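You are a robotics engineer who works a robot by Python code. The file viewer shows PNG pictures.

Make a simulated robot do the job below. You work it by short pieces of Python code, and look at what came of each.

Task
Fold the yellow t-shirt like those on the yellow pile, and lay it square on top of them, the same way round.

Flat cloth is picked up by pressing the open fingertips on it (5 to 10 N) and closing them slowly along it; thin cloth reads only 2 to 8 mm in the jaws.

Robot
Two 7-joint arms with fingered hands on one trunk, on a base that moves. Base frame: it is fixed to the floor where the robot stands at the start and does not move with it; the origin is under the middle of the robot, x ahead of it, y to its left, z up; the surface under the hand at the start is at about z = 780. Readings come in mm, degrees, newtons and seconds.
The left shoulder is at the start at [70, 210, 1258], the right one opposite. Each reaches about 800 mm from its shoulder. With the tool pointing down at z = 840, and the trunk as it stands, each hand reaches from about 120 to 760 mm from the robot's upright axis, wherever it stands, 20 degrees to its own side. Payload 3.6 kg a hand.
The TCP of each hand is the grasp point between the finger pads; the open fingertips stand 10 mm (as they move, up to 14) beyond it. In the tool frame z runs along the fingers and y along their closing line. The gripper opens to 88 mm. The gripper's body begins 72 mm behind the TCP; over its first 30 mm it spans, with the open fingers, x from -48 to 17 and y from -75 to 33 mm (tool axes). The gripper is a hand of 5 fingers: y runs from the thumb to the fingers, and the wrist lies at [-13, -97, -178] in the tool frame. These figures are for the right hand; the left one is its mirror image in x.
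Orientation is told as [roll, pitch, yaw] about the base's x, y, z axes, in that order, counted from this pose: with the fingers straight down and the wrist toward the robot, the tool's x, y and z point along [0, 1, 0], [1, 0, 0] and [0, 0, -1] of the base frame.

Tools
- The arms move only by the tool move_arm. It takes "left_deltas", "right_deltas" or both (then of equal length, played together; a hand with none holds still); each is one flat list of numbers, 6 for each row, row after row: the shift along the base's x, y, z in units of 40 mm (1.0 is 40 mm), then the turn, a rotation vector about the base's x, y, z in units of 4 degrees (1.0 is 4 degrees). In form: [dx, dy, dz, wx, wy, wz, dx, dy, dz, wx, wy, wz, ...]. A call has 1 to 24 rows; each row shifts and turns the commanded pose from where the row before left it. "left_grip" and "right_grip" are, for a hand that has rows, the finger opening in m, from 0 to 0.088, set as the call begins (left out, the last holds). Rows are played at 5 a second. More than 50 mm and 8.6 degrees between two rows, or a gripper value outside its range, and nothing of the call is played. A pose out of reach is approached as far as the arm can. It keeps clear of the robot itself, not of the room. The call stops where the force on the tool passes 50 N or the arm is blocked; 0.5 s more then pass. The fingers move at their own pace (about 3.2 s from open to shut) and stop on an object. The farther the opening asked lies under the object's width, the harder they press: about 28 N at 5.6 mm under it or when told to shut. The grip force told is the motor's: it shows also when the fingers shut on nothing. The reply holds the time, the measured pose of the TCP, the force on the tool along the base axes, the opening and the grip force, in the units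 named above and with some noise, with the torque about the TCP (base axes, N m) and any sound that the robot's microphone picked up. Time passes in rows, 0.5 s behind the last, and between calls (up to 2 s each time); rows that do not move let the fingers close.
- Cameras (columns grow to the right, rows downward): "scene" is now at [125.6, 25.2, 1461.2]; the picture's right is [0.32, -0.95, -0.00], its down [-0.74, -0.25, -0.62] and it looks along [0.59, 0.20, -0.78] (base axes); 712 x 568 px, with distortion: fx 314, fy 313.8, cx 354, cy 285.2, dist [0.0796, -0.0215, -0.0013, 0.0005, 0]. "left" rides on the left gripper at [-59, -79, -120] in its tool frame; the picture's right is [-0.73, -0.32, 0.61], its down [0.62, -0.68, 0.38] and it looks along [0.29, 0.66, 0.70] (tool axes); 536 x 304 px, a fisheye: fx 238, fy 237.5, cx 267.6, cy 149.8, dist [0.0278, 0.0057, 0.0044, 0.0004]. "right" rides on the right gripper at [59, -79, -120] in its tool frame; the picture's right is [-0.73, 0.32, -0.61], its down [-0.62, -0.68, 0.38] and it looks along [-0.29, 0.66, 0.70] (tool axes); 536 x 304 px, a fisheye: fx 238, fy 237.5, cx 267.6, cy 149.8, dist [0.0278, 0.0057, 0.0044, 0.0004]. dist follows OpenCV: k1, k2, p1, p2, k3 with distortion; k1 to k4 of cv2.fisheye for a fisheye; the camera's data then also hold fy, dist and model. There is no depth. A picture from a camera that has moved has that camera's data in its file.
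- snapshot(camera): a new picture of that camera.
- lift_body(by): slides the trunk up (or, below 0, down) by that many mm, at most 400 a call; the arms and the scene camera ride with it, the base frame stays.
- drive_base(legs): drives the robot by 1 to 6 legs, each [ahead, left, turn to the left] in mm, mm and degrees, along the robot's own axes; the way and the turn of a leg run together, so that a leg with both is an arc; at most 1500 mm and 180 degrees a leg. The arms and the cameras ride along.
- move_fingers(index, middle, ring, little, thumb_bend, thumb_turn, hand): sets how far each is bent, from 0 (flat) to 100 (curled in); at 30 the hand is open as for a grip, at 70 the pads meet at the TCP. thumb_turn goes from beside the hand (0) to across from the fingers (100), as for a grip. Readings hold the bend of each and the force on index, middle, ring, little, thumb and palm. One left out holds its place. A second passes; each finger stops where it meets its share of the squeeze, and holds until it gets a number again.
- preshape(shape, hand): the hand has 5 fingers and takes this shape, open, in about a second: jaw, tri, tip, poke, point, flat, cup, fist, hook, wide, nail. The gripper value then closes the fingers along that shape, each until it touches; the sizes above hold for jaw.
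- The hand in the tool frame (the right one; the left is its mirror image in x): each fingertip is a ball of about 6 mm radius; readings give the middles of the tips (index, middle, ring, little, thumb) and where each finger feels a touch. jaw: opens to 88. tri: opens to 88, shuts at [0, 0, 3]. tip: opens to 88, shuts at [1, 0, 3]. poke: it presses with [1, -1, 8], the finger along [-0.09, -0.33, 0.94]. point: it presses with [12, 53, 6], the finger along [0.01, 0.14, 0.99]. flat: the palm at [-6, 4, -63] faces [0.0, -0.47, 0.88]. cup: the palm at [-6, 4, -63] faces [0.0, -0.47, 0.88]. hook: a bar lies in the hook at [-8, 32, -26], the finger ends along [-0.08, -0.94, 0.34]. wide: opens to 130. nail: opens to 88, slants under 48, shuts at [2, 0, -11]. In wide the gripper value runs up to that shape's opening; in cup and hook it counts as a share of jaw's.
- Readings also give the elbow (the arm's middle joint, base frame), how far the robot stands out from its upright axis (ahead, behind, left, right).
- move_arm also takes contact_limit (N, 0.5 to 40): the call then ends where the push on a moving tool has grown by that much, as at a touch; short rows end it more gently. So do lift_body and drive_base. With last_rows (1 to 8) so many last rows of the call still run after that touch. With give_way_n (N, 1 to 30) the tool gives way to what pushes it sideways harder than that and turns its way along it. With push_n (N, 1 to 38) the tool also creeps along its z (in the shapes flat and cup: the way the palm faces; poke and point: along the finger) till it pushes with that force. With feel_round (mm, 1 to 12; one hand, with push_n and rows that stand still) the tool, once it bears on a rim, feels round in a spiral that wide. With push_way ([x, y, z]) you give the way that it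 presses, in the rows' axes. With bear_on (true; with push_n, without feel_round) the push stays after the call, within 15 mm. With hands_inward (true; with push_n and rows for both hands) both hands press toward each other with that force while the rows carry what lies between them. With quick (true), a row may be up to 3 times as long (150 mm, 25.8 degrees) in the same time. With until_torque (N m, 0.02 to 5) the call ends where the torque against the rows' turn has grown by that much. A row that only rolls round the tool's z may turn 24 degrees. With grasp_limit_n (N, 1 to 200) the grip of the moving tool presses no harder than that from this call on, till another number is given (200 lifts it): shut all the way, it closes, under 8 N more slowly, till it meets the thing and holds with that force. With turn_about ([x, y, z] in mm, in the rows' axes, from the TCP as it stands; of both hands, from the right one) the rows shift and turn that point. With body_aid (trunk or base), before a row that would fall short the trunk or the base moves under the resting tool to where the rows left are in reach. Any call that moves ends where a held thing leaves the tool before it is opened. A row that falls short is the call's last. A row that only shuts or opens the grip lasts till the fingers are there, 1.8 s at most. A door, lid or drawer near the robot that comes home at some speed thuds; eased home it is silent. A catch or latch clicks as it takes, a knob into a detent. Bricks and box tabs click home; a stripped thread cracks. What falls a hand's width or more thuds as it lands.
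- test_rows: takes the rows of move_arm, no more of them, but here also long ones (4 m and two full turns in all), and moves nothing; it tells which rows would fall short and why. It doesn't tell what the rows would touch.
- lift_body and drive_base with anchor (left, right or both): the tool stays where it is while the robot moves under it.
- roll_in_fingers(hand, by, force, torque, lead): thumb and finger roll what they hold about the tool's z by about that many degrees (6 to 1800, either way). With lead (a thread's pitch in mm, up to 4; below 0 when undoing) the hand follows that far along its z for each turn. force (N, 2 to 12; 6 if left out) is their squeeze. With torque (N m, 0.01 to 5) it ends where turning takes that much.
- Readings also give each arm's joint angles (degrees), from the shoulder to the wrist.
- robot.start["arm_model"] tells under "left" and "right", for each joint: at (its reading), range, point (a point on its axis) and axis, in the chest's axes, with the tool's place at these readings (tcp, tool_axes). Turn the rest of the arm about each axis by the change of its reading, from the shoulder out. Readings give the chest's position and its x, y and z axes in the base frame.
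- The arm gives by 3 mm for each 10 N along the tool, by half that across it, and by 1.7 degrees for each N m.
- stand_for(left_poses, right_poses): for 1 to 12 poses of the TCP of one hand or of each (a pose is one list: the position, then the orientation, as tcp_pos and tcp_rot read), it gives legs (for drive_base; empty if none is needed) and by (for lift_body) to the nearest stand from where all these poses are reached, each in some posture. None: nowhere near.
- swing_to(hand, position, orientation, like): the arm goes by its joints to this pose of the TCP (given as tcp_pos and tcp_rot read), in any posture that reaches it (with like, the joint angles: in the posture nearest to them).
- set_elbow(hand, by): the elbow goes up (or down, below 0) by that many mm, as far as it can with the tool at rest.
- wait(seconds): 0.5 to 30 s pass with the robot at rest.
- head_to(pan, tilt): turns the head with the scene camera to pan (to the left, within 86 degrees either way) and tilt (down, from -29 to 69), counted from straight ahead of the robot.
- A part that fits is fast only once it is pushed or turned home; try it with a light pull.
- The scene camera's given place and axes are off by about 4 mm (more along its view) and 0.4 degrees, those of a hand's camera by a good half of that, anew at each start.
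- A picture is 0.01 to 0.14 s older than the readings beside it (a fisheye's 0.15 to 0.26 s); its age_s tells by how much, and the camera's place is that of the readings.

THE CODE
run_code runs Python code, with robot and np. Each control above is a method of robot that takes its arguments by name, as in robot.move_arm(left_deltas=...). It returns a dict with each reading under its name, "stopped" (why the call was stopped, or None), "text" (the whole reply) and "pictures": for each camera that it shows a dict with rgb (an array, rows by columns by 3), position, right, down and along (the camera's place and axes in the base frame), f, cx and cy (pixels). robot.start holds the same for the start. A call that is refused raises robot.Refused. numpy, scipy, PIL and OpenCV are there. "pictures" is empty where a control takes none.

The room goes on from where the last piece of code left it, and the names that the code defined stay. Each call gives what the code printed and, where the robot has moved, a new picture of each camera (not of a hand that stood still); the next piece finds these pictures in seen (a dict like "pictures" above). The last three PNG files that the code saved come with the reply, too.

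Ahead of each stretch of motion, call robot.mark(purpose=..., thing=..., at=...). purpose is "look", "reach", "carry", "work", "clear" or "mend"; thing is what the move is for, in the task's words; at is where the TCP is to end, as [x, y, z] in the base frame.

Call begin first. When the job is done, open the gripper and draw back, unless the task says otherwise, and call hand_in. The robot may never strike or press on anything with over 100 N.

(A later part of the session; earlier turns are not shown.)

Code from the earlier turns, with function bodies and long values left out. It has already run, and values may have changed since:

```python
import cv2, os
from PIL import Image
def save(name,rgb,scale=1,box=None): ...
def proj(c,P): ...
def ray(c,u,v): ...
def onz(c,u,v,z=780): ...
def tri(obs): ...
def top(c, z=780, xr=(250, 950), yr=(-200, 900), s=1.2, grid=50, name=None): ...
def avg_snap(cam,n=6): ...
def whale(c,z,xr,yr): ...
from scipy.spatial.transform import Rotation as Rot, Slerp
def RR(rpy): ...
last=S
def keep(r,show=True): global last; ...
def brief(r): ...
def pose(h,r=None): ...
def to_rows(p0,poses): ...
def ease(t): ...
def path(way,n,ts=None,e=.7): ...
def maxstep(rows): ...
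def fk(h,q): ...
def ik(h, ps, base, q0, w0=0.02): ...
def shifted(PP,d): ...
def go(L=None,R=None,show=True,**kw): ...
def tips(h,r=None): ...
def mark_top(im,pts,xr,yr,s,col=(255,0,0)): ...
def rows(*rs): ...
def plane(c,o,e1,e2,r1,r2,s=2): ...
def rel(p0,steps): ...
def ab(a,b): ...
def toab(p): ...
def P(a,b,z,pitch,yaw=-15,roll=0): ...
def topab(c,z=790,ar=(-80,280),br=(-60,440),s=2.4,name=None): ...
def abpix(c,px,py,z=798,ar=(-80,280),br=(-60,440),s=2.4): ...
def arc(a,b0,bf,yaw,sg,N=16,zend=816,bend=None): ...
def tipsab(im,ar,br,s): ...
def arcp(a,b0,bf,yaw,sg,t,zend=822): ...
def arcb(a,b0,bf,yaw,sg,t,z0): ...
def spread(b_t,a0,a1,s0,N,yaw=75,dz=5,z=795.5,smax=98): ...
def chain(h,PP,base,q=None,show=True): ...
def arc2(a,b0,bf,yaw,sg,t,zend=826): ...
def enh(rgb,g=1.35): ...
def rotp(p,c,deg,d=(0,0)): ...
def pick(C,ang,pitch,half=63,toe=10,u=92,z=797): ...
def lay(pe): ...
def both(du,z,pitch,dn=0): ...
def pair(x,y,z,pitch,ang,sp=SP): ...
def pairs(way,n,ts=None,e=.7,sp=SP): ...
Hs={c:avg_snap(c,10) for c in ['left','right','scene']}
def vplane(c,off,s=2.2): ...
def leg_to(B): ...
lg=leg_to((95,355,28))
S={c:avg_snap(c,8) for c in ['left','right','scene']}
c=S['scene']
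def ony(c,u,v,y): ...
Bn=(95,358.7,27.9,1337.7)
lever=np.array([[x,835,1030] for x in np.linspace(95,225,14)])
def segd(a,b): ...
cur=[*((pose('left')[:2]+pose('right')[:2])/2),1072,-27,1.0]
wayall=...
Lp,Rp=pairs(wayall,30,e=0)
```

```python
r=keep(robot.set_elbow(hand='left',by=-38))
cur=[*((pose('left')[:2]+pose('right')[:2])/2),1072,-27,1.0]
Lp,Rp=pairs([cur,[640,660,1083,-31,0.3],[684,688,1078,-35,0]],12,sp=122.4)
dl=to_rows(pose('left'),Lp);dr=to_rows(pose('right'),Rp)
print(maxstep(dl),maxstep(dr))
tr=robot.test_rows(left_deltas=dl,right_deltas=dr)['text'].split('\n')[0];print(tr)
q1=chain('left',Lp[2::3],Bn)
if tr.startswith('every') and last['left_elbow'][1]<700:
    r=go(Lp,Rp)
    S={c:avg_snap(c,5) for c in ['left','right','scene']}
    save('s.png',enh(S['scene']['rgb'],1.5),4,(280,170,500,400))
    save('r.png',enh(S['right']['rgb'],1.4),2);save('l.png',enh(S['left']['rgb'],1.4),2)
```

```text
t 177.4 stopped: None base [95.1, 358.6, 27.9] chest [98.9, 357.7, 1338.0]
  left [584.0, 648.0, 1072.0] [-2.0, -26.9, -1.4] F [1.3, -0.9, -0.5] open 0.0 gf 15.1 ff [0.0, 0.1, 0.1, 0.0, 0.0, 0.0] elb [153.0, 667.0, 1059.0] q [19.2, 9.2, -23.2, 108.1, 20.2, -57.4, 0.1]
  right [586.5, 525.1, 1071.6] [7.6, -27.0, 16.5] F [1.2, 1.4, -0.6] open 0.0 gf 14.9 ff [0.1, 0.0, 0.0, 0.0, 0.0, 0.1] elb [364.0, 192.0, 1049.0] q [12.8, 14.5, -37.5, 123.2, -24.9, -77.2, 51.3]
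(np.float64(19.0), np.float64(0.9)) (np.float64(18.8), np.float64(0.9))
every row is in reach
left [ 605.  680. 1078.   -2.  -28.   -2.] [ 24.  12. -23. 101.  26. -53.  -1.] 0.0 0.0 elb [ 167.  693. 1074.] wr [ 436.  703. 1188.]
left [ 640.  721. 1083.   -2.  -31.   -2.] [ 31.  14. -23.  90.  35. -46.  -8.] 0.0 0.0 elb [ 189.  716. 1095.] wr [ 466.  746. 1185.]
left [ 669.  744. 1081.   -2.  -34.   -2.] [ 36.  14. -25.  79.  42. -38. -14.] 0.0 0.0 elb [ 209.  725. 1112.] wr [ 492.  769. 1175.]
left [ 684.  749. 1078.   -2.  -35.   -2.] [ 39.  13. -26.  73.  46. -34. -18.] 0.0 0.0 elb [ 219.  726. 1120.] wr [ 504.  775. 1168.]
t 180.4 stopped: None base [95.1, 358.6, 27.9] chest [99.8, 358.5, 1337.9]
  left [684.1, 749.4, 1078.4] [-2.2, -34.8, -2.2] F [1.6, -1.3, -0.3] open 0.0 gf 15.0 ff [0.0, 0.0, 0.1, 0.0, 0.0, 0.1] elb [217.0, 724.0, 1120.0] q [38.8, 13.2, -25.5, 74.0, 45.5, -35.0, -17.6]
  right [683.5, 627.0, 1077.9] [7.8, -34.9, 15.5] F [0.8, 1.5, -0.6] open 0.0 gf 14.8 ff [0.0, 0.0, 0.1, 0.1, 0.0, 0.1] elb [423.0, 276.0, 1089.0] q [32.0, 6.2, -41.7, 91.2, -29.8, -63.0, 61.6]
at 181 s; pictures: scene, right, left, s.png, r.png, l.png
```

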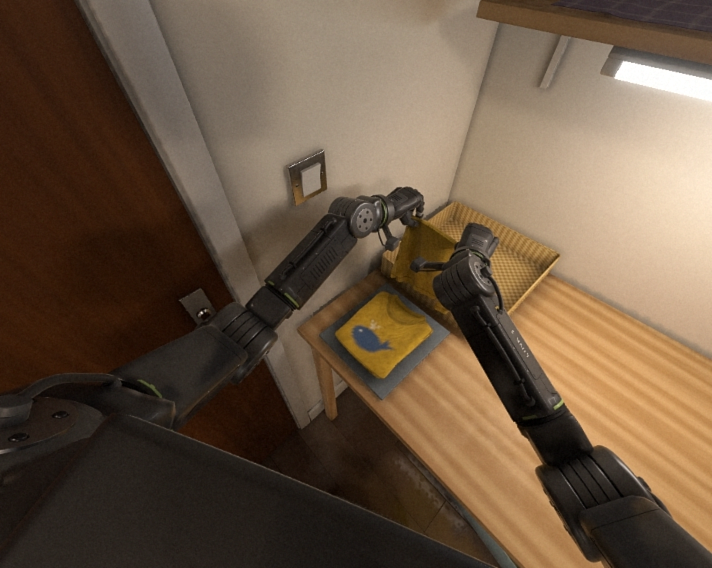

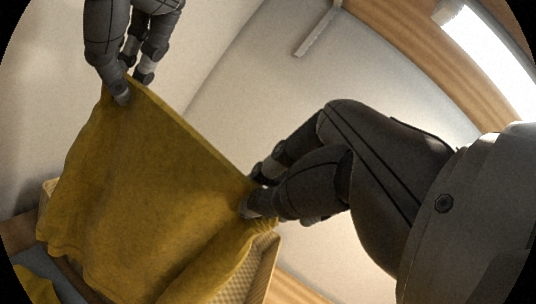

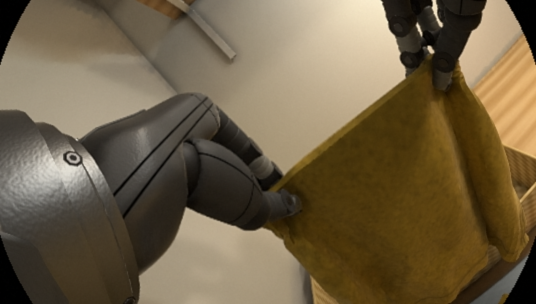

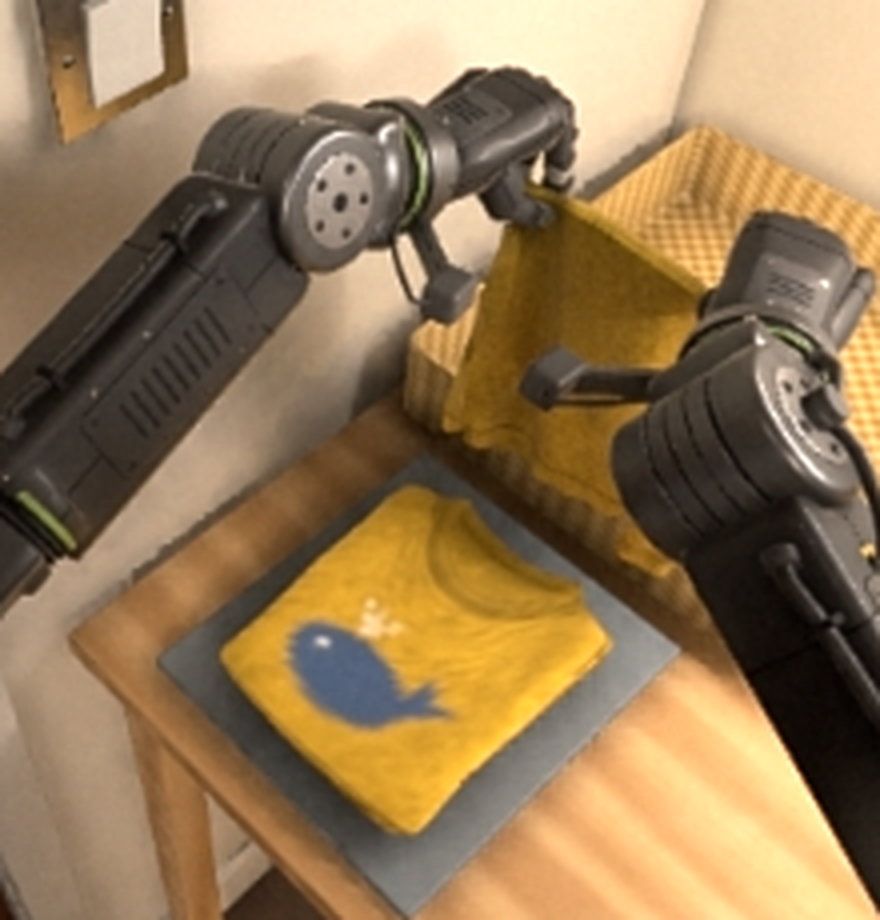

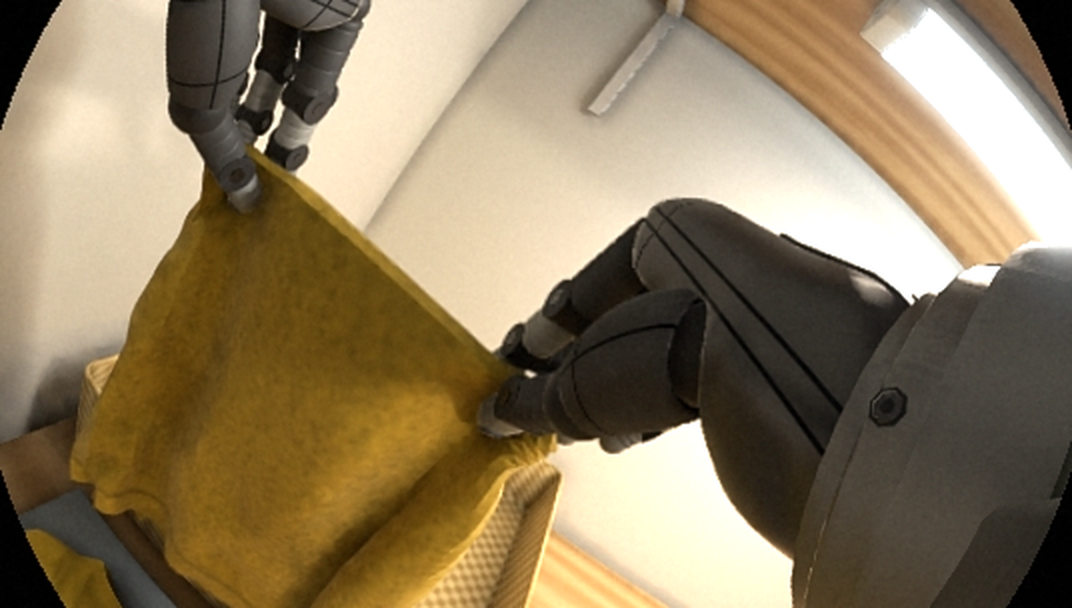

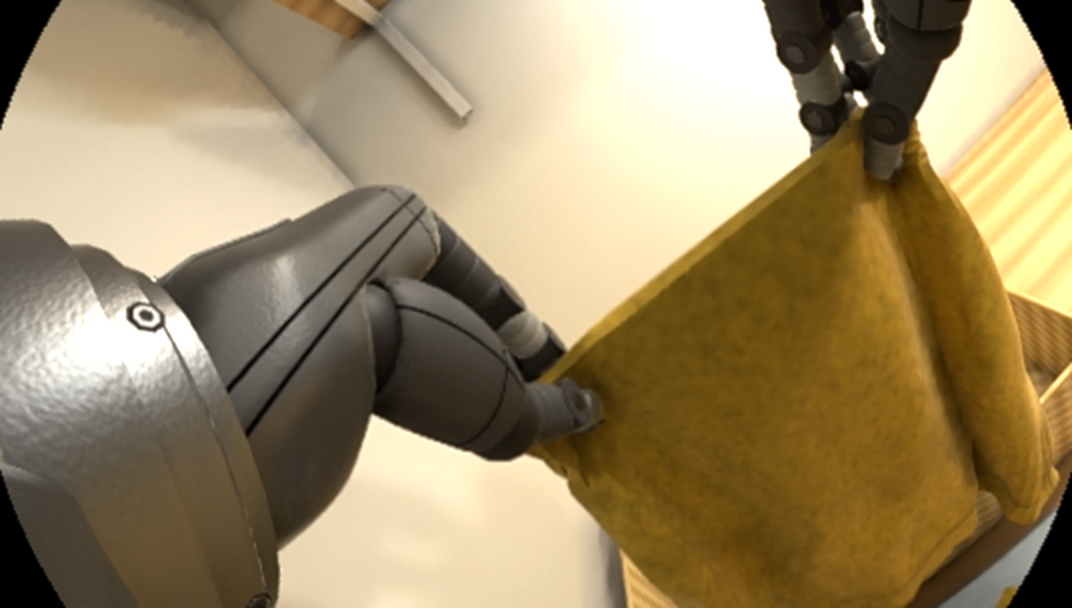

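```python
S={c:avg_snap(c,8) for c in ['left','right','scene']}
cm=(pose('left')[:3]+pose('right')[:3])/2;f_=np.array([1.,0,0]);s_=np.array([0,1.,0])
for off,nm in [(-20,'a.png'),(-40,'b.png')]:
    Image.fromarray(np.hstack([vplane(S[c],off) for c in ['left','scene','right']])).save(nm)
print('hem L corner',tri([(S['scene'],280+445/4,170+430/4),(S['right'],73/2,478/2)]))
print('hem L2',tri([(S['scene'],280+470/4,170+445/4),(S['right'],98/2,510/2)]))
print('hem R corner',tri([(S['scene'],280+660/4,170+577/4),(S['left'],1030/2,522/2)]))
print('basket left front rim corner',tri([(S['scene'],280+410/4,170+335/4),(S['right'],87/2,368/2)]))
print('basket right front rim corner',onz(Hs['scene'],334,306,870), onz(Hs['scene'],334,316,780))
```

```text
hem L corner (array([632.51398419, 756.88133839, 905.94528311]), [array([-0.4, -0.7]), array([0.6, 2.3])])
hem L2 (array([634.25826838, 736.5943787 , 905.76139681]), [array([-0.4, -0.5]), array([0.8, 1.5])])
hem R corner (array([673.80634621, 606.54108858, 843.71060951]), [array([-2.8,  1.4]), array([-1.7, -6.9])])
basket left front rim corner (array([693.87830193, 843.10133611, 882.64266603]), [array([-0. ,  0.4]), array([ 0.4, -0.8])])
basket right front rim corner [692.60852123 486.21482984 870.        ] [714.50824716 503.45531876 780.        ]
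at 181 s; pictures: a.png, b.png
```

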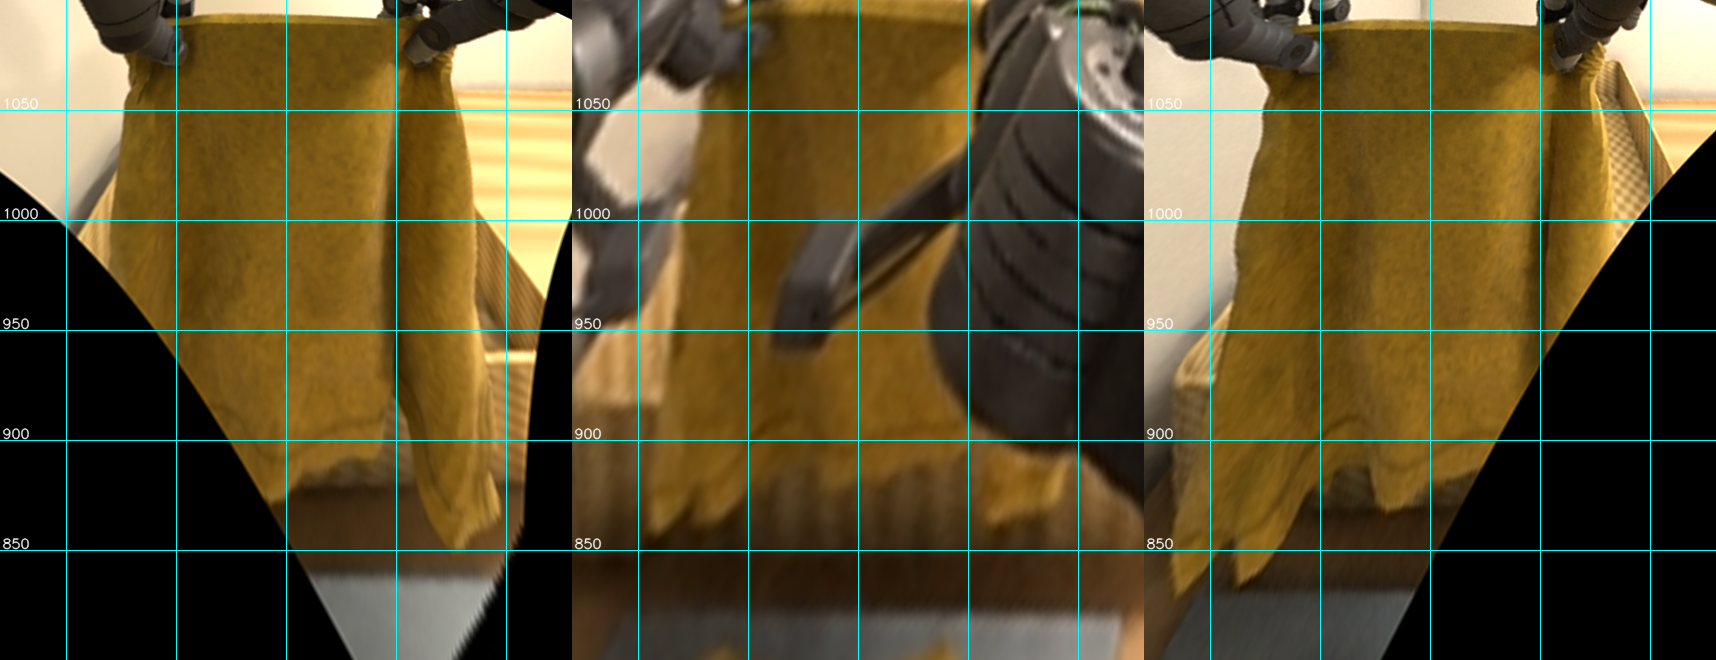

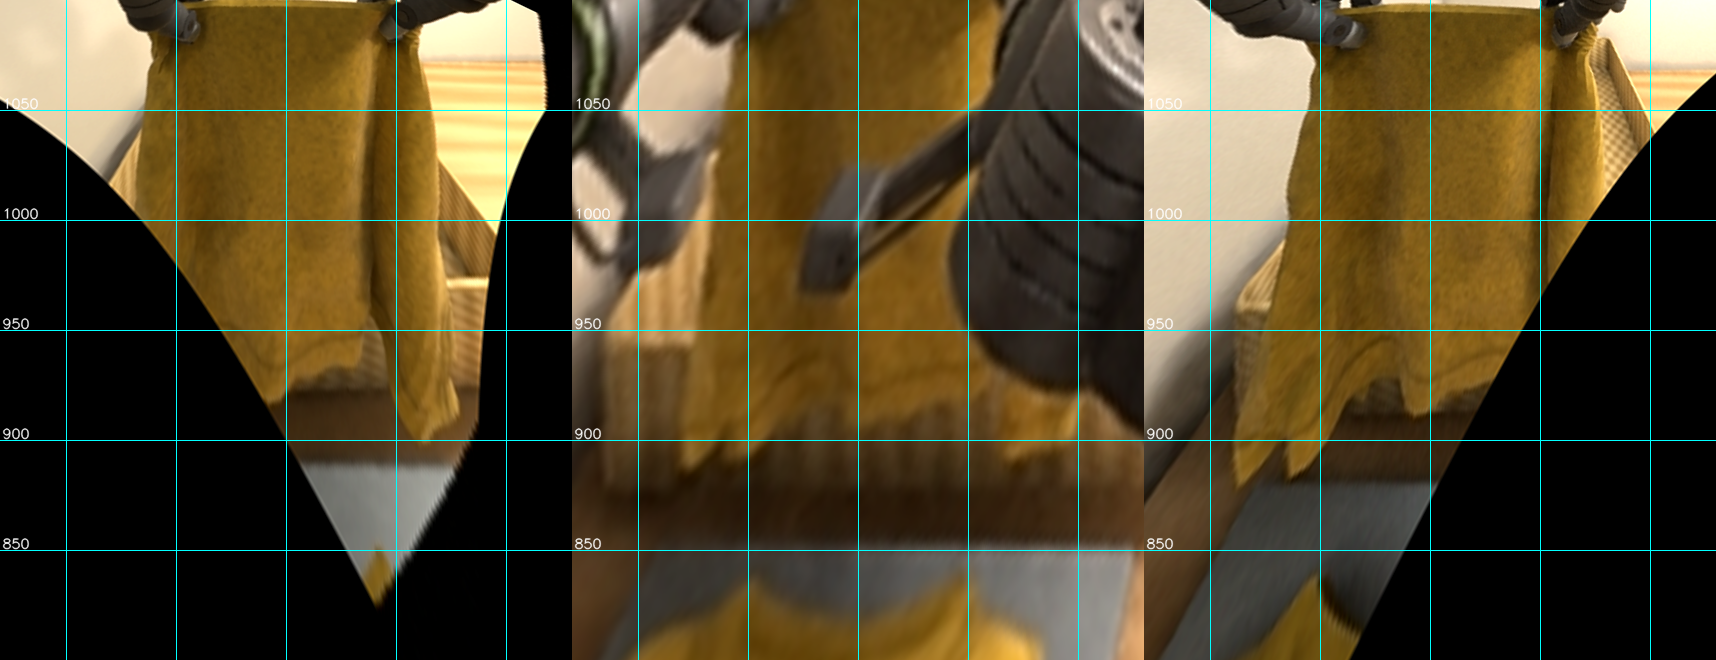

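```python
cur=[*((pose('left')[:2]+pose('right')[:2])/2),1078,-35,0]
way=[cur,[722,688,1094,-34,0],[756,688,1078,-33,0],[745,688,1054,-33,0],[700,688,1044,-35,0],[652,688,1028,-36,0],[615,688,1003,-37,0]]
Lp,Rp=pairs(way,24,ts=[0,.17,.36,.5,.66,.83,1],e=.35,sp=122.4)
dl=to_rows(pose('left'),Lp);dr=to_rows(pose('right'),Rp)
print(maxstep(dl),maxstep(dr))
tr=robot.test_rows(left_deltas=dl,right_deltas=dr)['text'].split('\n')[0];print(tr)
q1=chain('left',Lp[2::3],Bn);q2=chain('right',Rp[2::3],Bn)
```

```text
(np.float64(16.1), np.float64(0.8)) (np.float64(16.1), np.float64(0.8))
every row is in reach
left [ 706.  749. 1091.   -2.  -34.   -2.] [ 44.  11. -27.  67.  47. -34. -18.] 0.0 0.0 elb [ 242.  724. 1137.] wr [ 527.  775. 1182.]
left [ 732.  749. 1093.   -2.  -34.   -2.] [ 50.   8. -29.  57.  50. -32. -22.] 0.0 0.0 elb [ 268.  719. 1160.] wr [ 554.  775. 1186.]
left [ 756.  749. 1079.   -2.  -33.   -2.] [ 55.   4. -30.  43.  59. -27. -32.] 0.0 0.0 elb [ 295.  706. 1185.] wr [ 579.  775. 1175.]
left [ 745.  749. 1054.   -2.  -33.   -2.] [ 52.   5. -31.  44.  61. -25. -34.] 0.0 0.0 elb [ 284.  708. 1171.] wr [ 568.  775. 1150.]
left [ 703.  749. 1045.   -2.  -35.   -2.] [ 42.  11. -29.  62.  54. -27. -26.] 0.0 0.0 elb [ 236.  720. 1129.] wr [ 523.  775. 1135.]
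left [ 663.  749. 1033.   -2.  -36.   -2.] [ 34.  16. -28.  73.  51. -28. -23.] 0.0 0.0 elb [ 194.  726. 1104.] wr [ 482.  775. 1120.]
left [ 634.  749. 1018.   -2.  -36.   -2.] [ 28.  19. -27.  79.  52. -26. -22.] 0.0 0.0 elb [ 163.  729. 1091.] wr [ 452.  775. 1103.]
left [ 615.  749. 1003.   -2.  -37.   -2.] [ 25.  21. -28.  82.  54. -23. -24.] 0.0 0.0 elb [ 142.  731. 1085.] wr [ 432.  775. 1086.]
right [ 706.  627. 1091.    8.  -34.   16.] [ 35.   6. -39.  88. -27. -61.  59.] 0.0 0.0 elb [ 435.  285. 1099.] wr [ 544.  544. 1180.]
right [ 732.  627. 1093.    8.  -34.   16.] [ 38.   6. -38.  83. -24. -59.  58.] 0.0 0.0 elb [ 447.  289. 1110.] wr [ 571.  544. 1184.]
right [ 756.  627. 1079.    8.  -33.   16.] [ 40.   6. -38.  76. -22. -54.  59.] 0.0 0.0 elb [ 456.  293. 1119.] wr [ 596.  545. 1173.]
right [ 745.  627. 1054.    8.  -33.   16.] [ 38.   6. -39.  75. -25. -53.  63.] 0.0 0.0 elb [ 448.  289. 1110.] wr [ 585.  545. 1148.]
right [ 703.  627. 1045.    8.  -35.   16.] [ 32.   6. -41.  83. -32. -56.  66.] 0.0 0.0 elb [ 424.  279. 1089.] wr [ 540.  544. 1133.]
right [ 663.  627. 1033.    8.  -36.   16.] [ 26.   5. -43.  88. -38. -58.  67.] 0.0 0.0 elb [ 399.  272. 1073.] wr [ 499.  543. 1118.]
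right [ 634.  627. 1018.    8.  -36.   16.] [ 22.   4. -44.  90. -43. -59.  69.] 0.0 0.0 elb [ 377.  268. 1061.] wr [ 469.  543. 1101.]
right [ 615.  627. 1003.    8.  -37.   16.] [ 19.   3. -45.  90. -48. -58.  72.] 0.0 0.0 elb [ 361.  266. 1054.] wr [ 449.  543. 1084.]
at 181 s; pictures: scene
```

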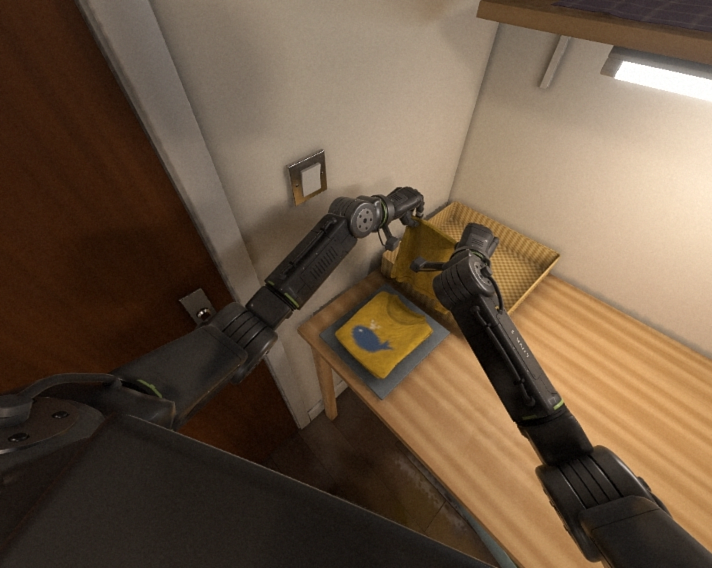

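```python
way=[cur,[724,688,1094,-34,0],[762,688,1074,-33,0],[752,688,1047,-33,0],[703,688,1038,-35,0],[655,688,1025,-36,0],[620,688,1002,-37,0]]
Lp,Rp=pairs(way,24,ts=[0,.17,.36,.5,.66,.83,1],e=.35,sp=122.4)
dl=to_rows(pose('left'),Lp);dr=to_rows(pose('right'),Rp)
tr=robot.test_rows(left_deltas=dl,right_deltas=dr)['text'].split('\n')[0];print(tr)
B4=S['scene']
if tr.startswith('every'):
    r=go(Lp,Rp)
    S={c:avg_snap(c,5) for c in ['left','right','scene']}
    save('s.png',enh(S['scene']['rgb'],1.5),4,(300,190,520,410))
    save('r.png',enh(S['right']['rgb'],1.5),2);save('l.png',enh(S['left']['rgb'],1.5),2)
```

```text
every row is in reach
t 186.4 stopped: None base [95.1, 358.6, 27.9] chest [99.1, 358.4, 1337.9]
  left [620.1, 749.5, 1001.4] [-1.8, -37.4, -2.3] F [1.4, -0.5, -1.1] open 0.0 gf 14.8 ff [0.1, 0.1, 0.0, 0.1, 0.1, 0.0] elb [145.0, 728.0, 1085.0] q [25.2, 20.7, -27.8, 80.6, 54.1, -22.7, -24.7]
  right [620.2, 627.1, 1002.4] [7.4, -37.2, 15.6] F [1.0, 1.8, -0.6] open 0.0 gf 15.1 ff [0.0, 0.0, 0.0, 0.1, 0.1, 0.1] elb [368.9, 262.0, 1057.0] q [20.6, 4.0, -46.4, 89.5, -47.0, -59.1, 73.2]
at 186 s; pictures: scene, right, left, s.png, r.png, l.png
```

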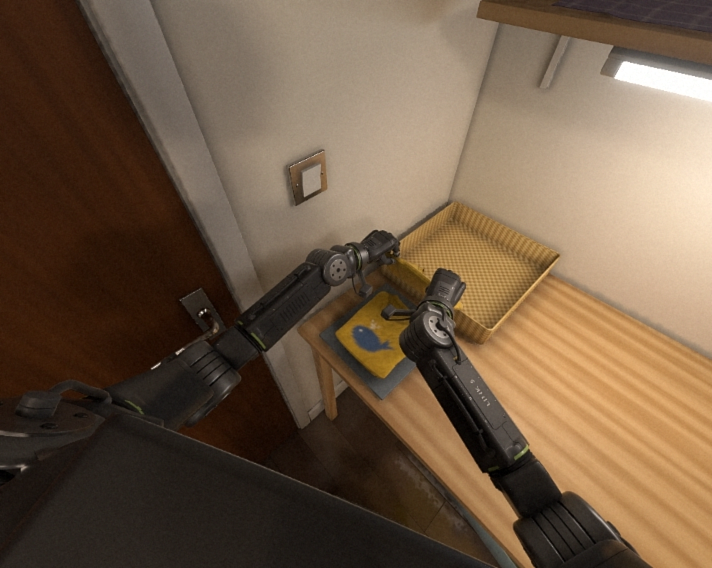

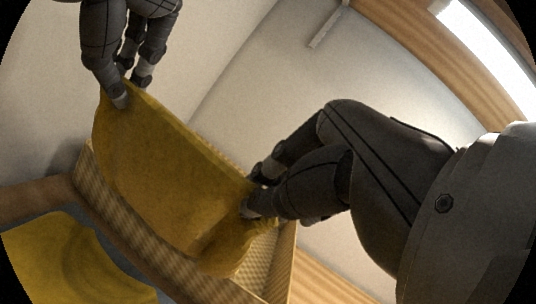

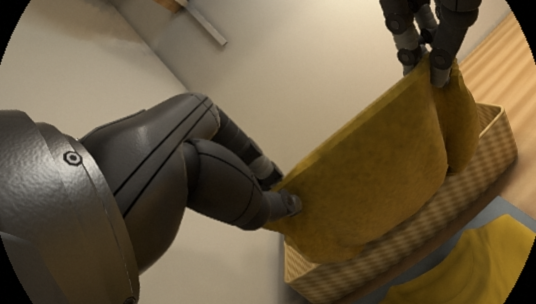

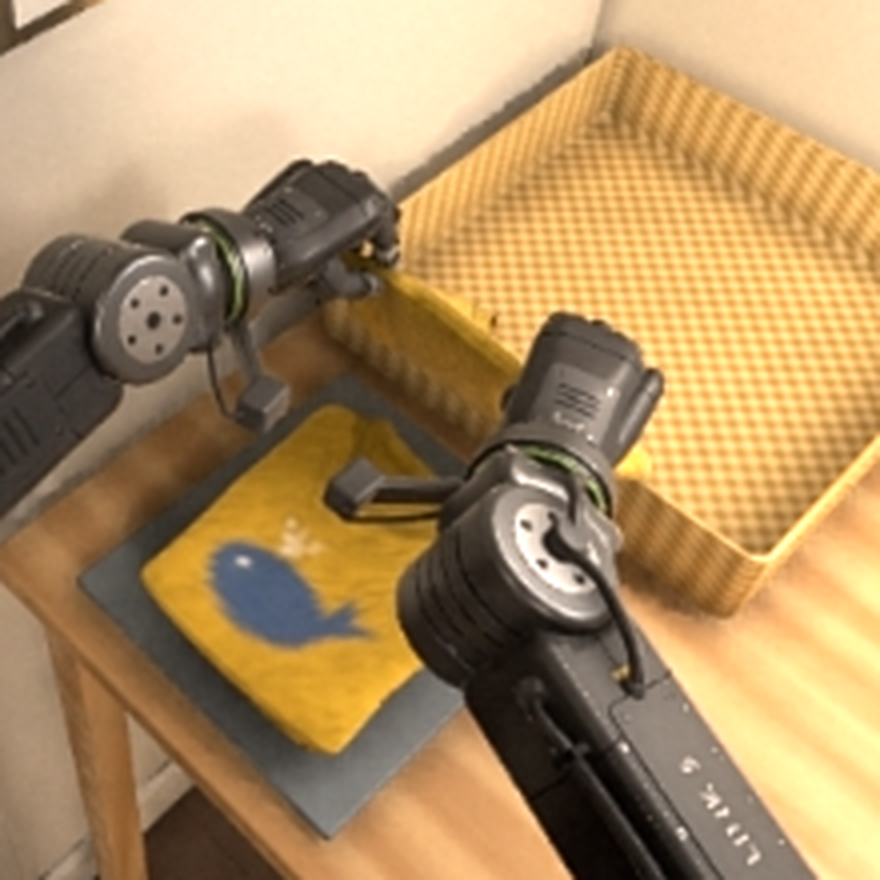

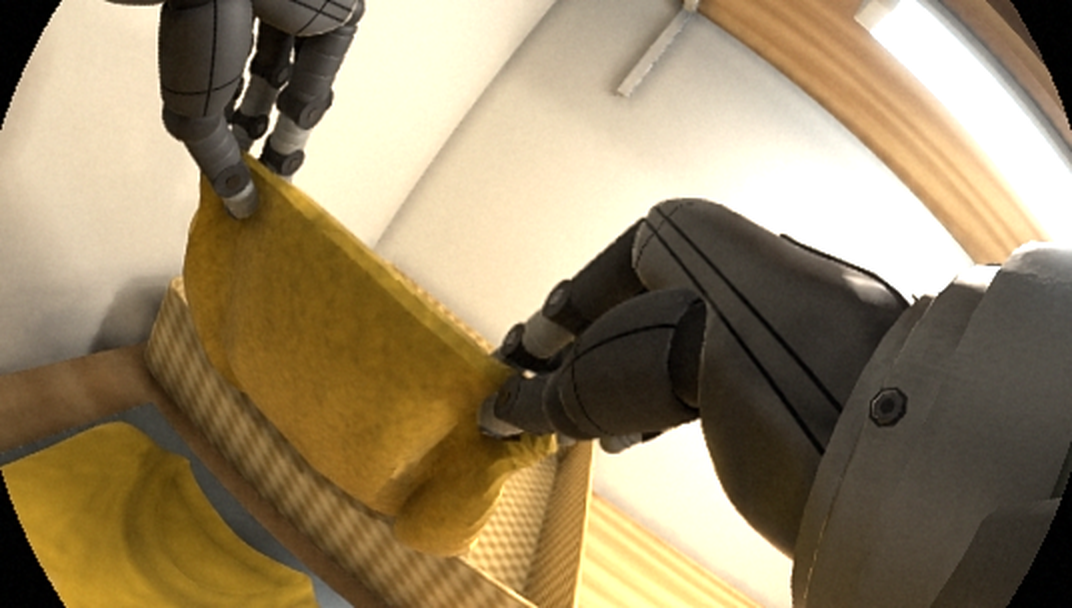

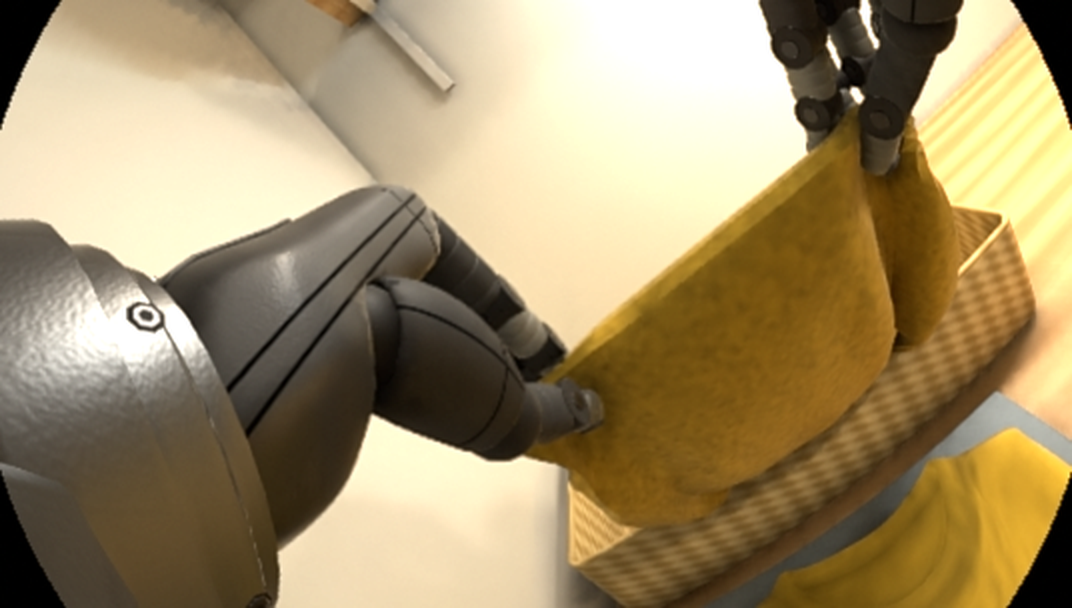

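```python
cur=[620,688,1002,-37,0]
way=[cur,[586,688,960,-38,0],[550,688,914,-39,0],[514,688,880,-40,0],[486,688,862,-41,0]]
Lp,Rp=pairs(way,13,e=.5,sp=122.4)
Le,Re=pair(450,688,843,-42,0)
dl=to_rows(pose('left'),Lp+[Le]);dr=to_rows(pose('right'),Rp+[Re])
tr=robot.test_rows(left_deltas=dl,right_deltas=dr)['text'].split('\n')[0];print(tr)
q=np.array(last['left_joint angles']);dm=1e9
for i,p in enumerate(Lp+[Le]):
    q,e,ea,pts=ik('left',p,Bn,q,w0=.06);d=min(segd(pts[1],pts[3]),segd(pts[3],pts[5]));dm=min(dm,d)
    if i%2: print(np.round(p[:3]),q.round(),round(e,1),'elb',pts[3].round(),'wr',pts[5].round(),round(d))
chain('right',Rp[3::3]+[Re],Bn)
```

```text
every row is in reach
[606. 749. 985.] [ 23.  23. -29.  81.  58. -20. -27.] 0.0 elb [ 133.  733. 1083.] wr [ 422.  775. 1067.] 99
[584. 749. 958.] [ 21.  27. -34.  80.  67. -13. -33.] 0.0 elb [ 112.  743. 1084.] wr [ 400.  775. 1038.] 86
[557. 749. 922.] [ 15.  26. -30.  78.  93. -11. -63.] 0.2 elb [  92.  728. 1072.] wr [ 372.  775. 1000.] 84
[528. 749. 892.] [  7.  19. -18.  76. 103. -19. -85.] 0.0 elb [  75.  689. 1052.] wr [342. 775. 967.] 99
[505. 749. 874.] [  3.  16. -12.  75. 108. -24. -95.] 0.0 elb [  63.  669. 1044.] wr [318. 775. 946.] 108
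[491. 749. 864.] [  1.  15.  -8.  75. 110. -27. -99.] 0.0 elb [  56.  658. 1041.] wr [302. 776. 935.] 113
[450. 750. 843.] [  -4.   13.   -2.   74.  114.  -34. -109.] 0.0 elb [  35.  639. 1037.] wr [260. 776. 910.] 128
right [584. 627. 958.   8. -38.  16.] [ 16.   2. -49.  85. -57. -57.  82.] 0.0 0.0 elb [ 344.  260. 1047.] wr [ 417.  543. 1036.]
right [543. 627. 906.   8. -39.  16.] [ 12.   0. -54.  77. -68. -58.  95.] 0.0 0.0 elb [ 319.  261. 1041.] wr [374. 542. 980.]
right [505. 627. 874.   8. -40.  16.] [  9.  -2. -57.  70. -77. -60. 104.] 0.0 0.0 elb [ 298.  268. 1039.] wr [335. 542. 944.]
right [486. 627. 862.   8. -41.  16.] [  8.  -4. -58.  66. -81. -61. 108.] 0.0 0.0 elb [ 286.  271. 1038.] wr [315. 542. 930.]
right [450. 626. 843.   8. -42.  16.] [  5.  -7. -59.  60. -87. -64. 114.] 0.0 0.0 elb [ 265.  280. 1039.] wr [278. 541. 908.]
at 186 s; pictures: scene
```

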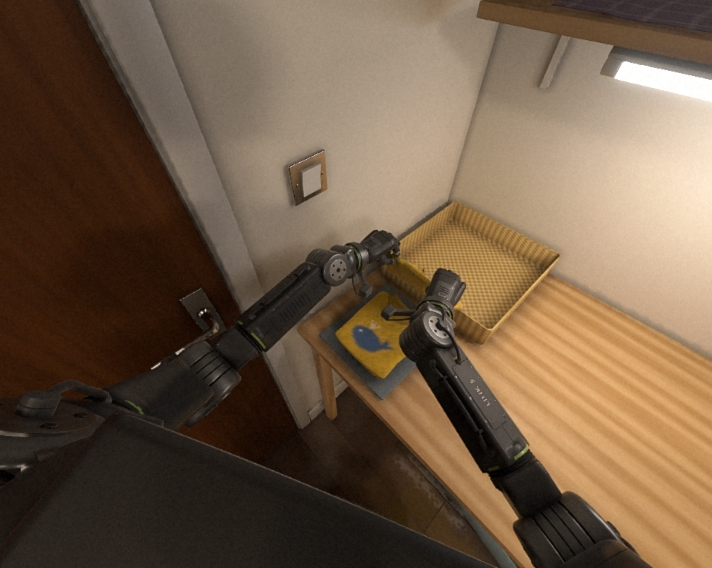

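```python
way=[cur,[586,688,960,-32,0],[550,688,914,-30,0],[514,688,880,-32,0],[488,688,863,-35,0]]
Lp,Rp=pairs(way,13,e=.5,sp=122.4)
dl=to_rows(pose('left'),Lp);dr=to_rows(pose('right'),Rp)
tr=robot.test_rows(left_deltas=dl,right_deltas=dr)['text'].split('\n')[0];print(tr)
q=np.array(last['left_joint angles']);dm=1e9
for i,p in enumerate(Lp):
    q,e,ea,pts=ik('left',p,Bn,q,w0=.06);d=min(segd(pts[1],pts[3]),segd(pts[3],pts[5]));dm=min(dm,d)
    if i%2: print(np.round(p[:3]),q.round(),round(e,1),'elb',pts[3].round(),'wr',pts[5].round(),round(d))
if tr.startswith('every') and dm>85:
    r=go(Lp,Rp)
    S={c:avg_snap(c,5) for c in ['left','right','scene']}
    save('s.png',enh(S['scene']['rgb'],1.5),4,(290,210,510,430))
    save('r.png',enh(S['right']['rgb'],1.4),2);save('l.png',enh(S['left']['rgb'],1.4),2)
```

```text
every row is in reach
[606. 749. 985.] [ 23.  22. -28.  81.  53. -24. -23.] 0.0 elb [ 137.  730. 1082.] wr [ 427.  775. 1076.] 103
[584. 749. 958.] [ 20.  23. -28.  82.  53. -24. -24.] 0.0 elb [ 121.  730. 1078.] wr [ 409.  775. 1057.] 96
[557. 749. 922.] [ 17.  26. -30.  81.  57. -21. -27.] 0.0 elb [ 100.  732. 1075.] wr [ 385.  775. 1027.] 86
[528. 749. 892.] [ 15.  31. -36.  81.  68. -12. -34.] 0.0 elb [  77.  744. 1080.] wr [355. 775. 994.] 74
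[506. 749. 874.] [ 21.  40. -56.  80.  73.   5. -26.] 0.1 elb [  72.  784. 1111.] wr [329. 775. 971.] 56
[492. 749. 865.] [ 23.  42. -63.  79.  70.  12. -19.] 0.0 elb [  70.  792. 1119.] wr [313. 775. 957.] 52
at 186 s; pictures: scene
```

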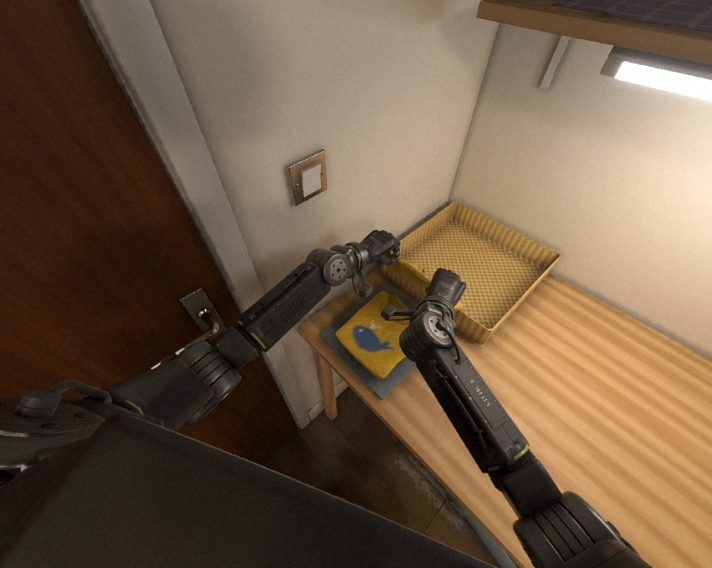

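```python
def simL(Lp,q0,w0):
    q=np.array(q0,float);dm=1e9;ym=0;q6=-99
    for p in Lp:
        q,e,ea,pts=ik('left',p,Bn,q,w0=w0);dm=min(dm,segd(pts[1],pts[3]),segd(pts[3],pts[5]));ym=max(ym,pts[3][1]);q6=max(q6,q[5])
    return round(dm),round(ym),round(q6),q.round().tolist()
qn=np.array(last['left_joint angles'])
qlo,e,ea,pts=ik('left',pose('left'),Bn,qn+[-6,-12,20,0,5,-12,-25],w0=.06);print(qlo.round(),pts[3].round())
for pit in [(-38,-39,-40,-41),(-42,-45,-45,-45),(-45,-48,-48,-46),(-34,-33,-34,-36)]:
    way=[cur,[586,688,960,pit[0],0],[550,688,914,pit[1],0],[514,688,880,pit[2],0],[488,688,863,pit[3],0]]
    Lp,Rp=pairs(way,26,e=.5,sp=122.4)
    print(pit)
    for q0 in (qn,qlo): print('  ',[simL(Lp,q0,w)[:3] for w in (.04,.15)])
```

```text
[ 20.   6.  -8.  80.  53. -35. -45.] [ 166.  665. 1062.]
(-38, -39, -40, -41)
   [(75, 758, -6), (49, 796, 26)]
   [(110, 672, -26), (114, 665, -29)]
(-42, -45, -45, -45)
   [(51, 795, 32), (51, 794, 32)]
   [(118, 670, -27), (121, 665, -29)]
(-45, -48, -48, -46)
   [(86, 756, -7), (51, 794, 34)]
   [(122, 669, -27), (125, 665, -29)]
(-34, -33, -34, -36)
   [(50, 796, 17), (50, 797, 17)]
   [(103, 674, -26), (108, 665, -29)]
at 186 s; pictures: none, as the robot has not moved
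```

```python
r=keep(robot.set_elbow(hand='left',by=-24))
cur=[*((pose('left')[:2]+pose('right')[:2])/2),1002,-37,0]
way=[cur,[586,688,960,-38,0],[550,688,914,-39,0],[514,688,880,-40,0],[488,688,863,-41,0]]
Lp,Rp=pairs(way,13,e=.5,sp=122.4)
dl=to_rows(pose('left'),Lp);dr=to_rows(pose('right'),Rp)
tr=robot.test_rows(left_deltas=dl,right_deltas=dr)['text'].split('\n')[0];print(tr)
chk=[simL(Lp,last['left_joint angles'],w) for w in (.04,.15)];print(chk)
if tr.startswith('every') and min(k[0] for k in chk)>95:
    r=go(Lp,Rp)
    S={c:avg_snap(c,5) for c in ['left','right','scene']}
    save('s.png',enh(S['scene']['rgb'],1.5),4,(290,210,510,430))
    save('r.png',enh(S['right']['rgb'],1.4),2);save('l.png',enh(S['left']['rgb'],1.4),2)
```

```text
t 187.5 stopped: None base [95.1, 358.6, 27.9] chest [99.1, 358.3, 1337.8]
  left [620.0, 749.6, 1001.5] [-1.9, -37.3, -2.3] F [0.9, -0.5, -0.1] open 0.0 gf 15.0 ff [0.0, 0.0, 0.0, 0.0, 0.0, 0.1] elb [156.0, 684.0, 1067.0] q [21.4, 10.9, -13.7, 80.6, 54.3, -31.8, -38.9]
  right [620.2, 626.8, 1002.3] [7.4, -37.2, 15.6] F [1.1, 1.9, -0.9] open 0.0 gf 15.0 ff [0.0, 0.0, 0.0, 0.0, 0.0, 0.0] elb [368.9, 262.0, 1057.0] q [20.6, 4.0, -46.4, 89.5, -46.9, -59.1, 73.2]
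every row is in reach
[(105, 688, -23, [0.0, 10.0, -2.0, 75.0, 102.0, -32.0, -98.0]), (107, 686, -24, [0.0, 10.0, -1.0, 75.0, 101.0, -33.0, -97.0])]
t 191.0 stopped: None base [95.1, 358.6, 27.9] chest [97.8, 358.0, 1337.7]
  left [487.8, 748.9, 863.6] [-1.7, -40.9, -2.7] F [1.8, -1.1, -0.4] open 0.0 gf 14.9 ff [0.1, 0.0, 0.0, 0.0, 0.0, 0.0] elb [55.0, 648.0, 1039.0] q [0.4, 13.1, -5.6, 75.3, 106.0, -29.3, -98.4]
  right [488.1, 627.4, 862.7] [8.1, -40.9, 15.2] F [2.2, 1.2, -0.2] open 0.0 gf 15.1 ff [0.1, 0.0, 0.1, 0.1, 0.0, 0.0] elb [305.0, 269.0, 1041.0] q [11.6, -1.8, -64.0, 66.8, -74.5, -64.9, 109.0]
at 191 s; pictures: scene, right, left, s.png, r.png, l.png
```

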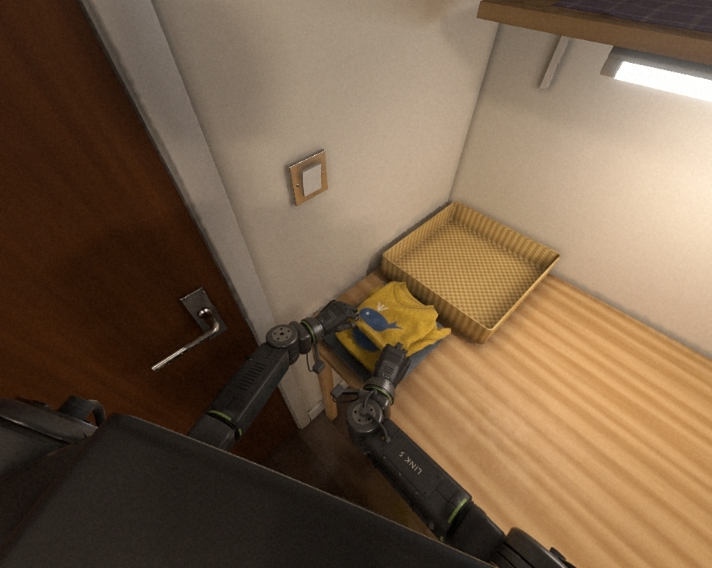

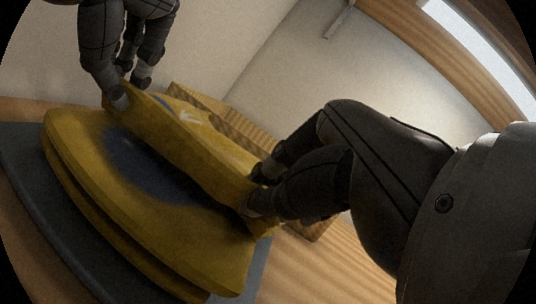

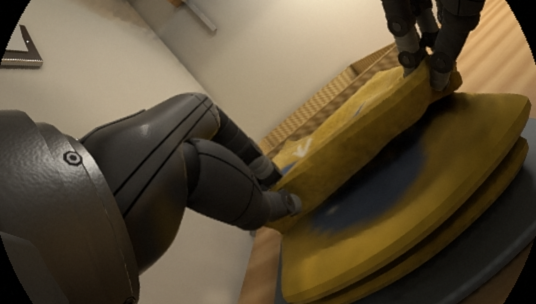

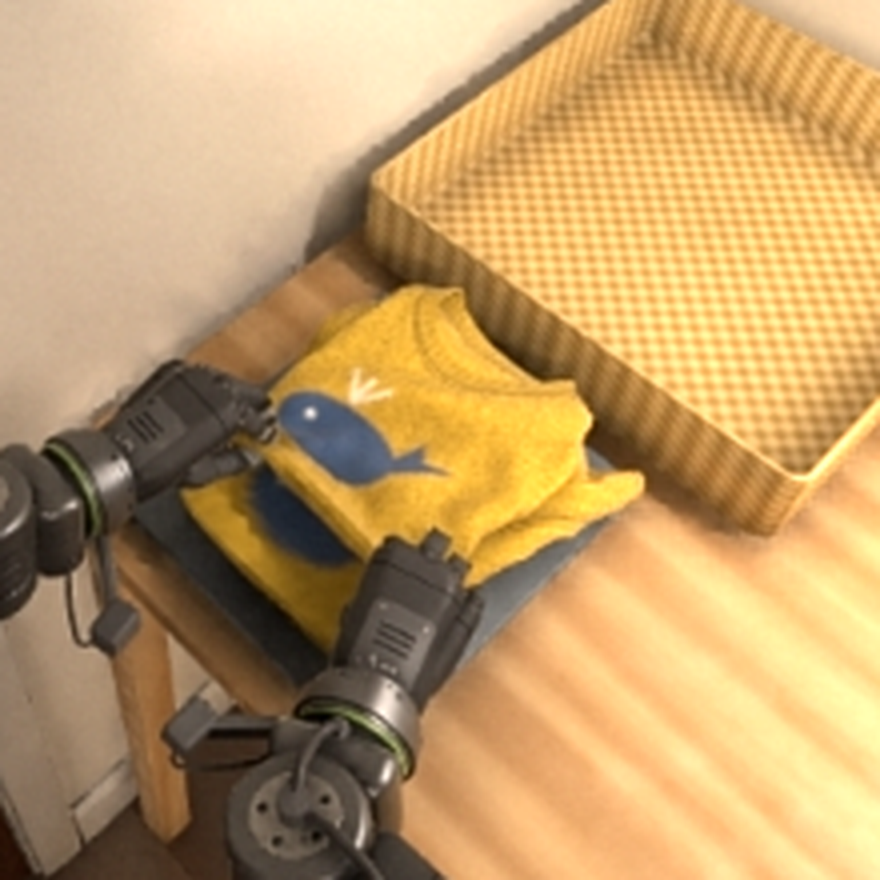

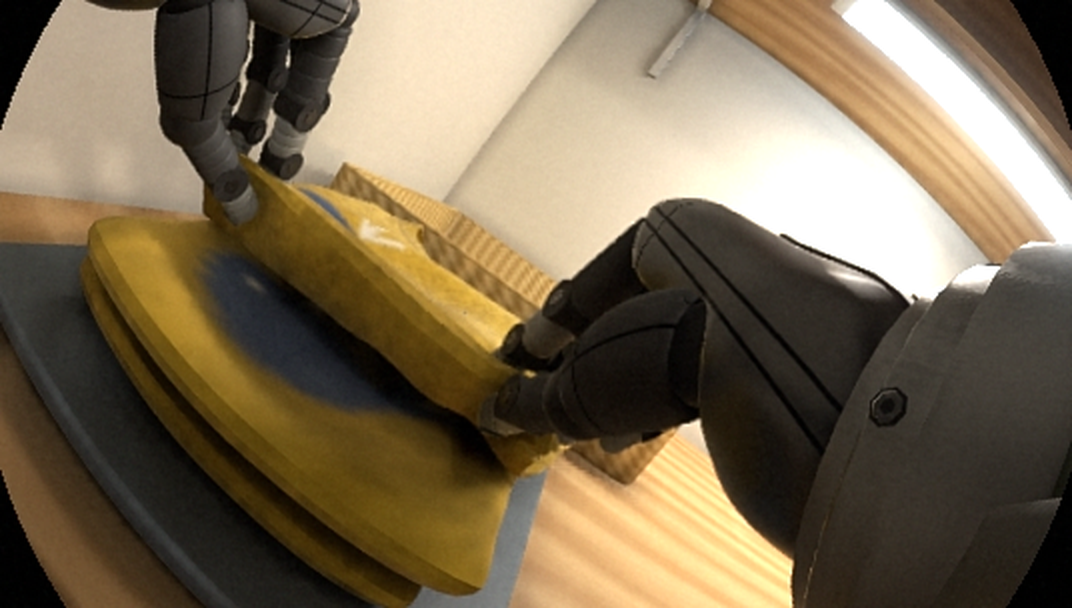

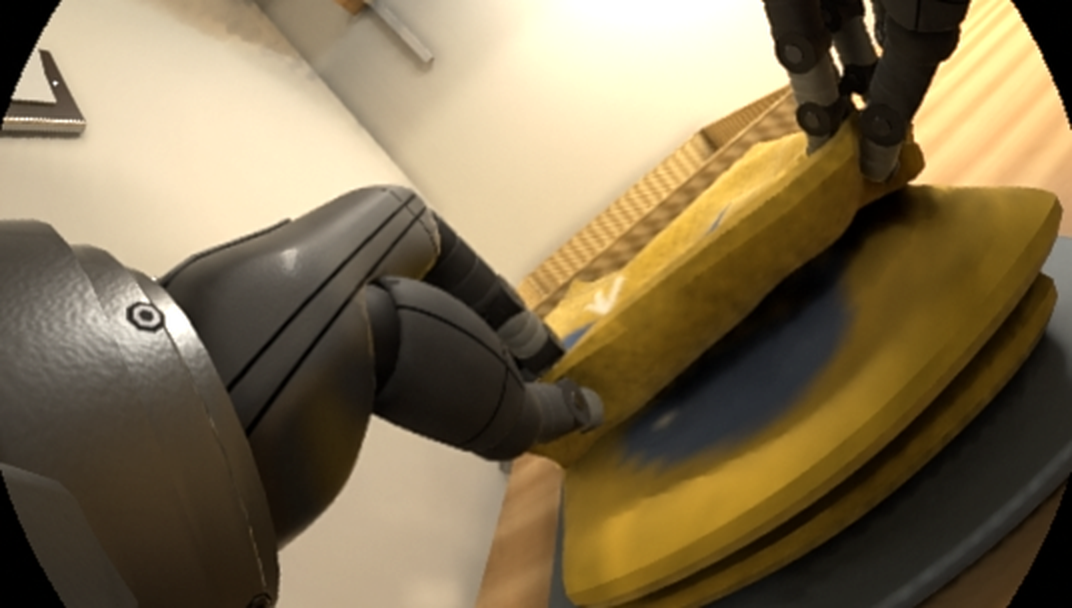

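```python
S={c:avg_snap(c,8) for c in ['left','right','scene']}
pile=np.array([[445,601],[436,630],[433,690],[437,750],[445,772],[540,779],[600,783],[630,783],[640,760],[642,748],[654,739],[644,715],[643,690],[646,660],[656,641],[645,630],[637,600],[600,600],[500,603],[445,601]])
def ov(c,z,xr=(400,730),yr=(530,840),s=2.5,g=1.3):
    c=dict(c);c['rgb']=enh(c['rgb'],g)
    im=top(c,z,xr,yr,s)
    pts=np.array([[(yr[1]-y)*s,(xr[1]-x)*s] for x,y in pile]).astype(np.int32)
    cv2.polylines(im,[pts],False,(255,0,0),1,cv2.LINE_AA);return im
Image.fromarray(np.hstack([ov(S['scene'],845),ov(S['scene'],825)])).save('t.png')
print(tips('left').round(1).tolist(),tips('right').round(1).tolist())
```

```text
[[492.6, 746.2, 863.2], [493.4, 755.3, 860.5], [488.5, 771.9, 861.2], [483.8, 784.9, 870.3], [480.7, 747.0, 854.0]] [[492.8, 635.4, 863.6], [497.4, 620.8, 861.5], [495.8, 605.5, 859.4], [494.6, 590.6, 866.1], [483.9, 627.2, 854.1]]
at 191 s; pictures: t.png
```

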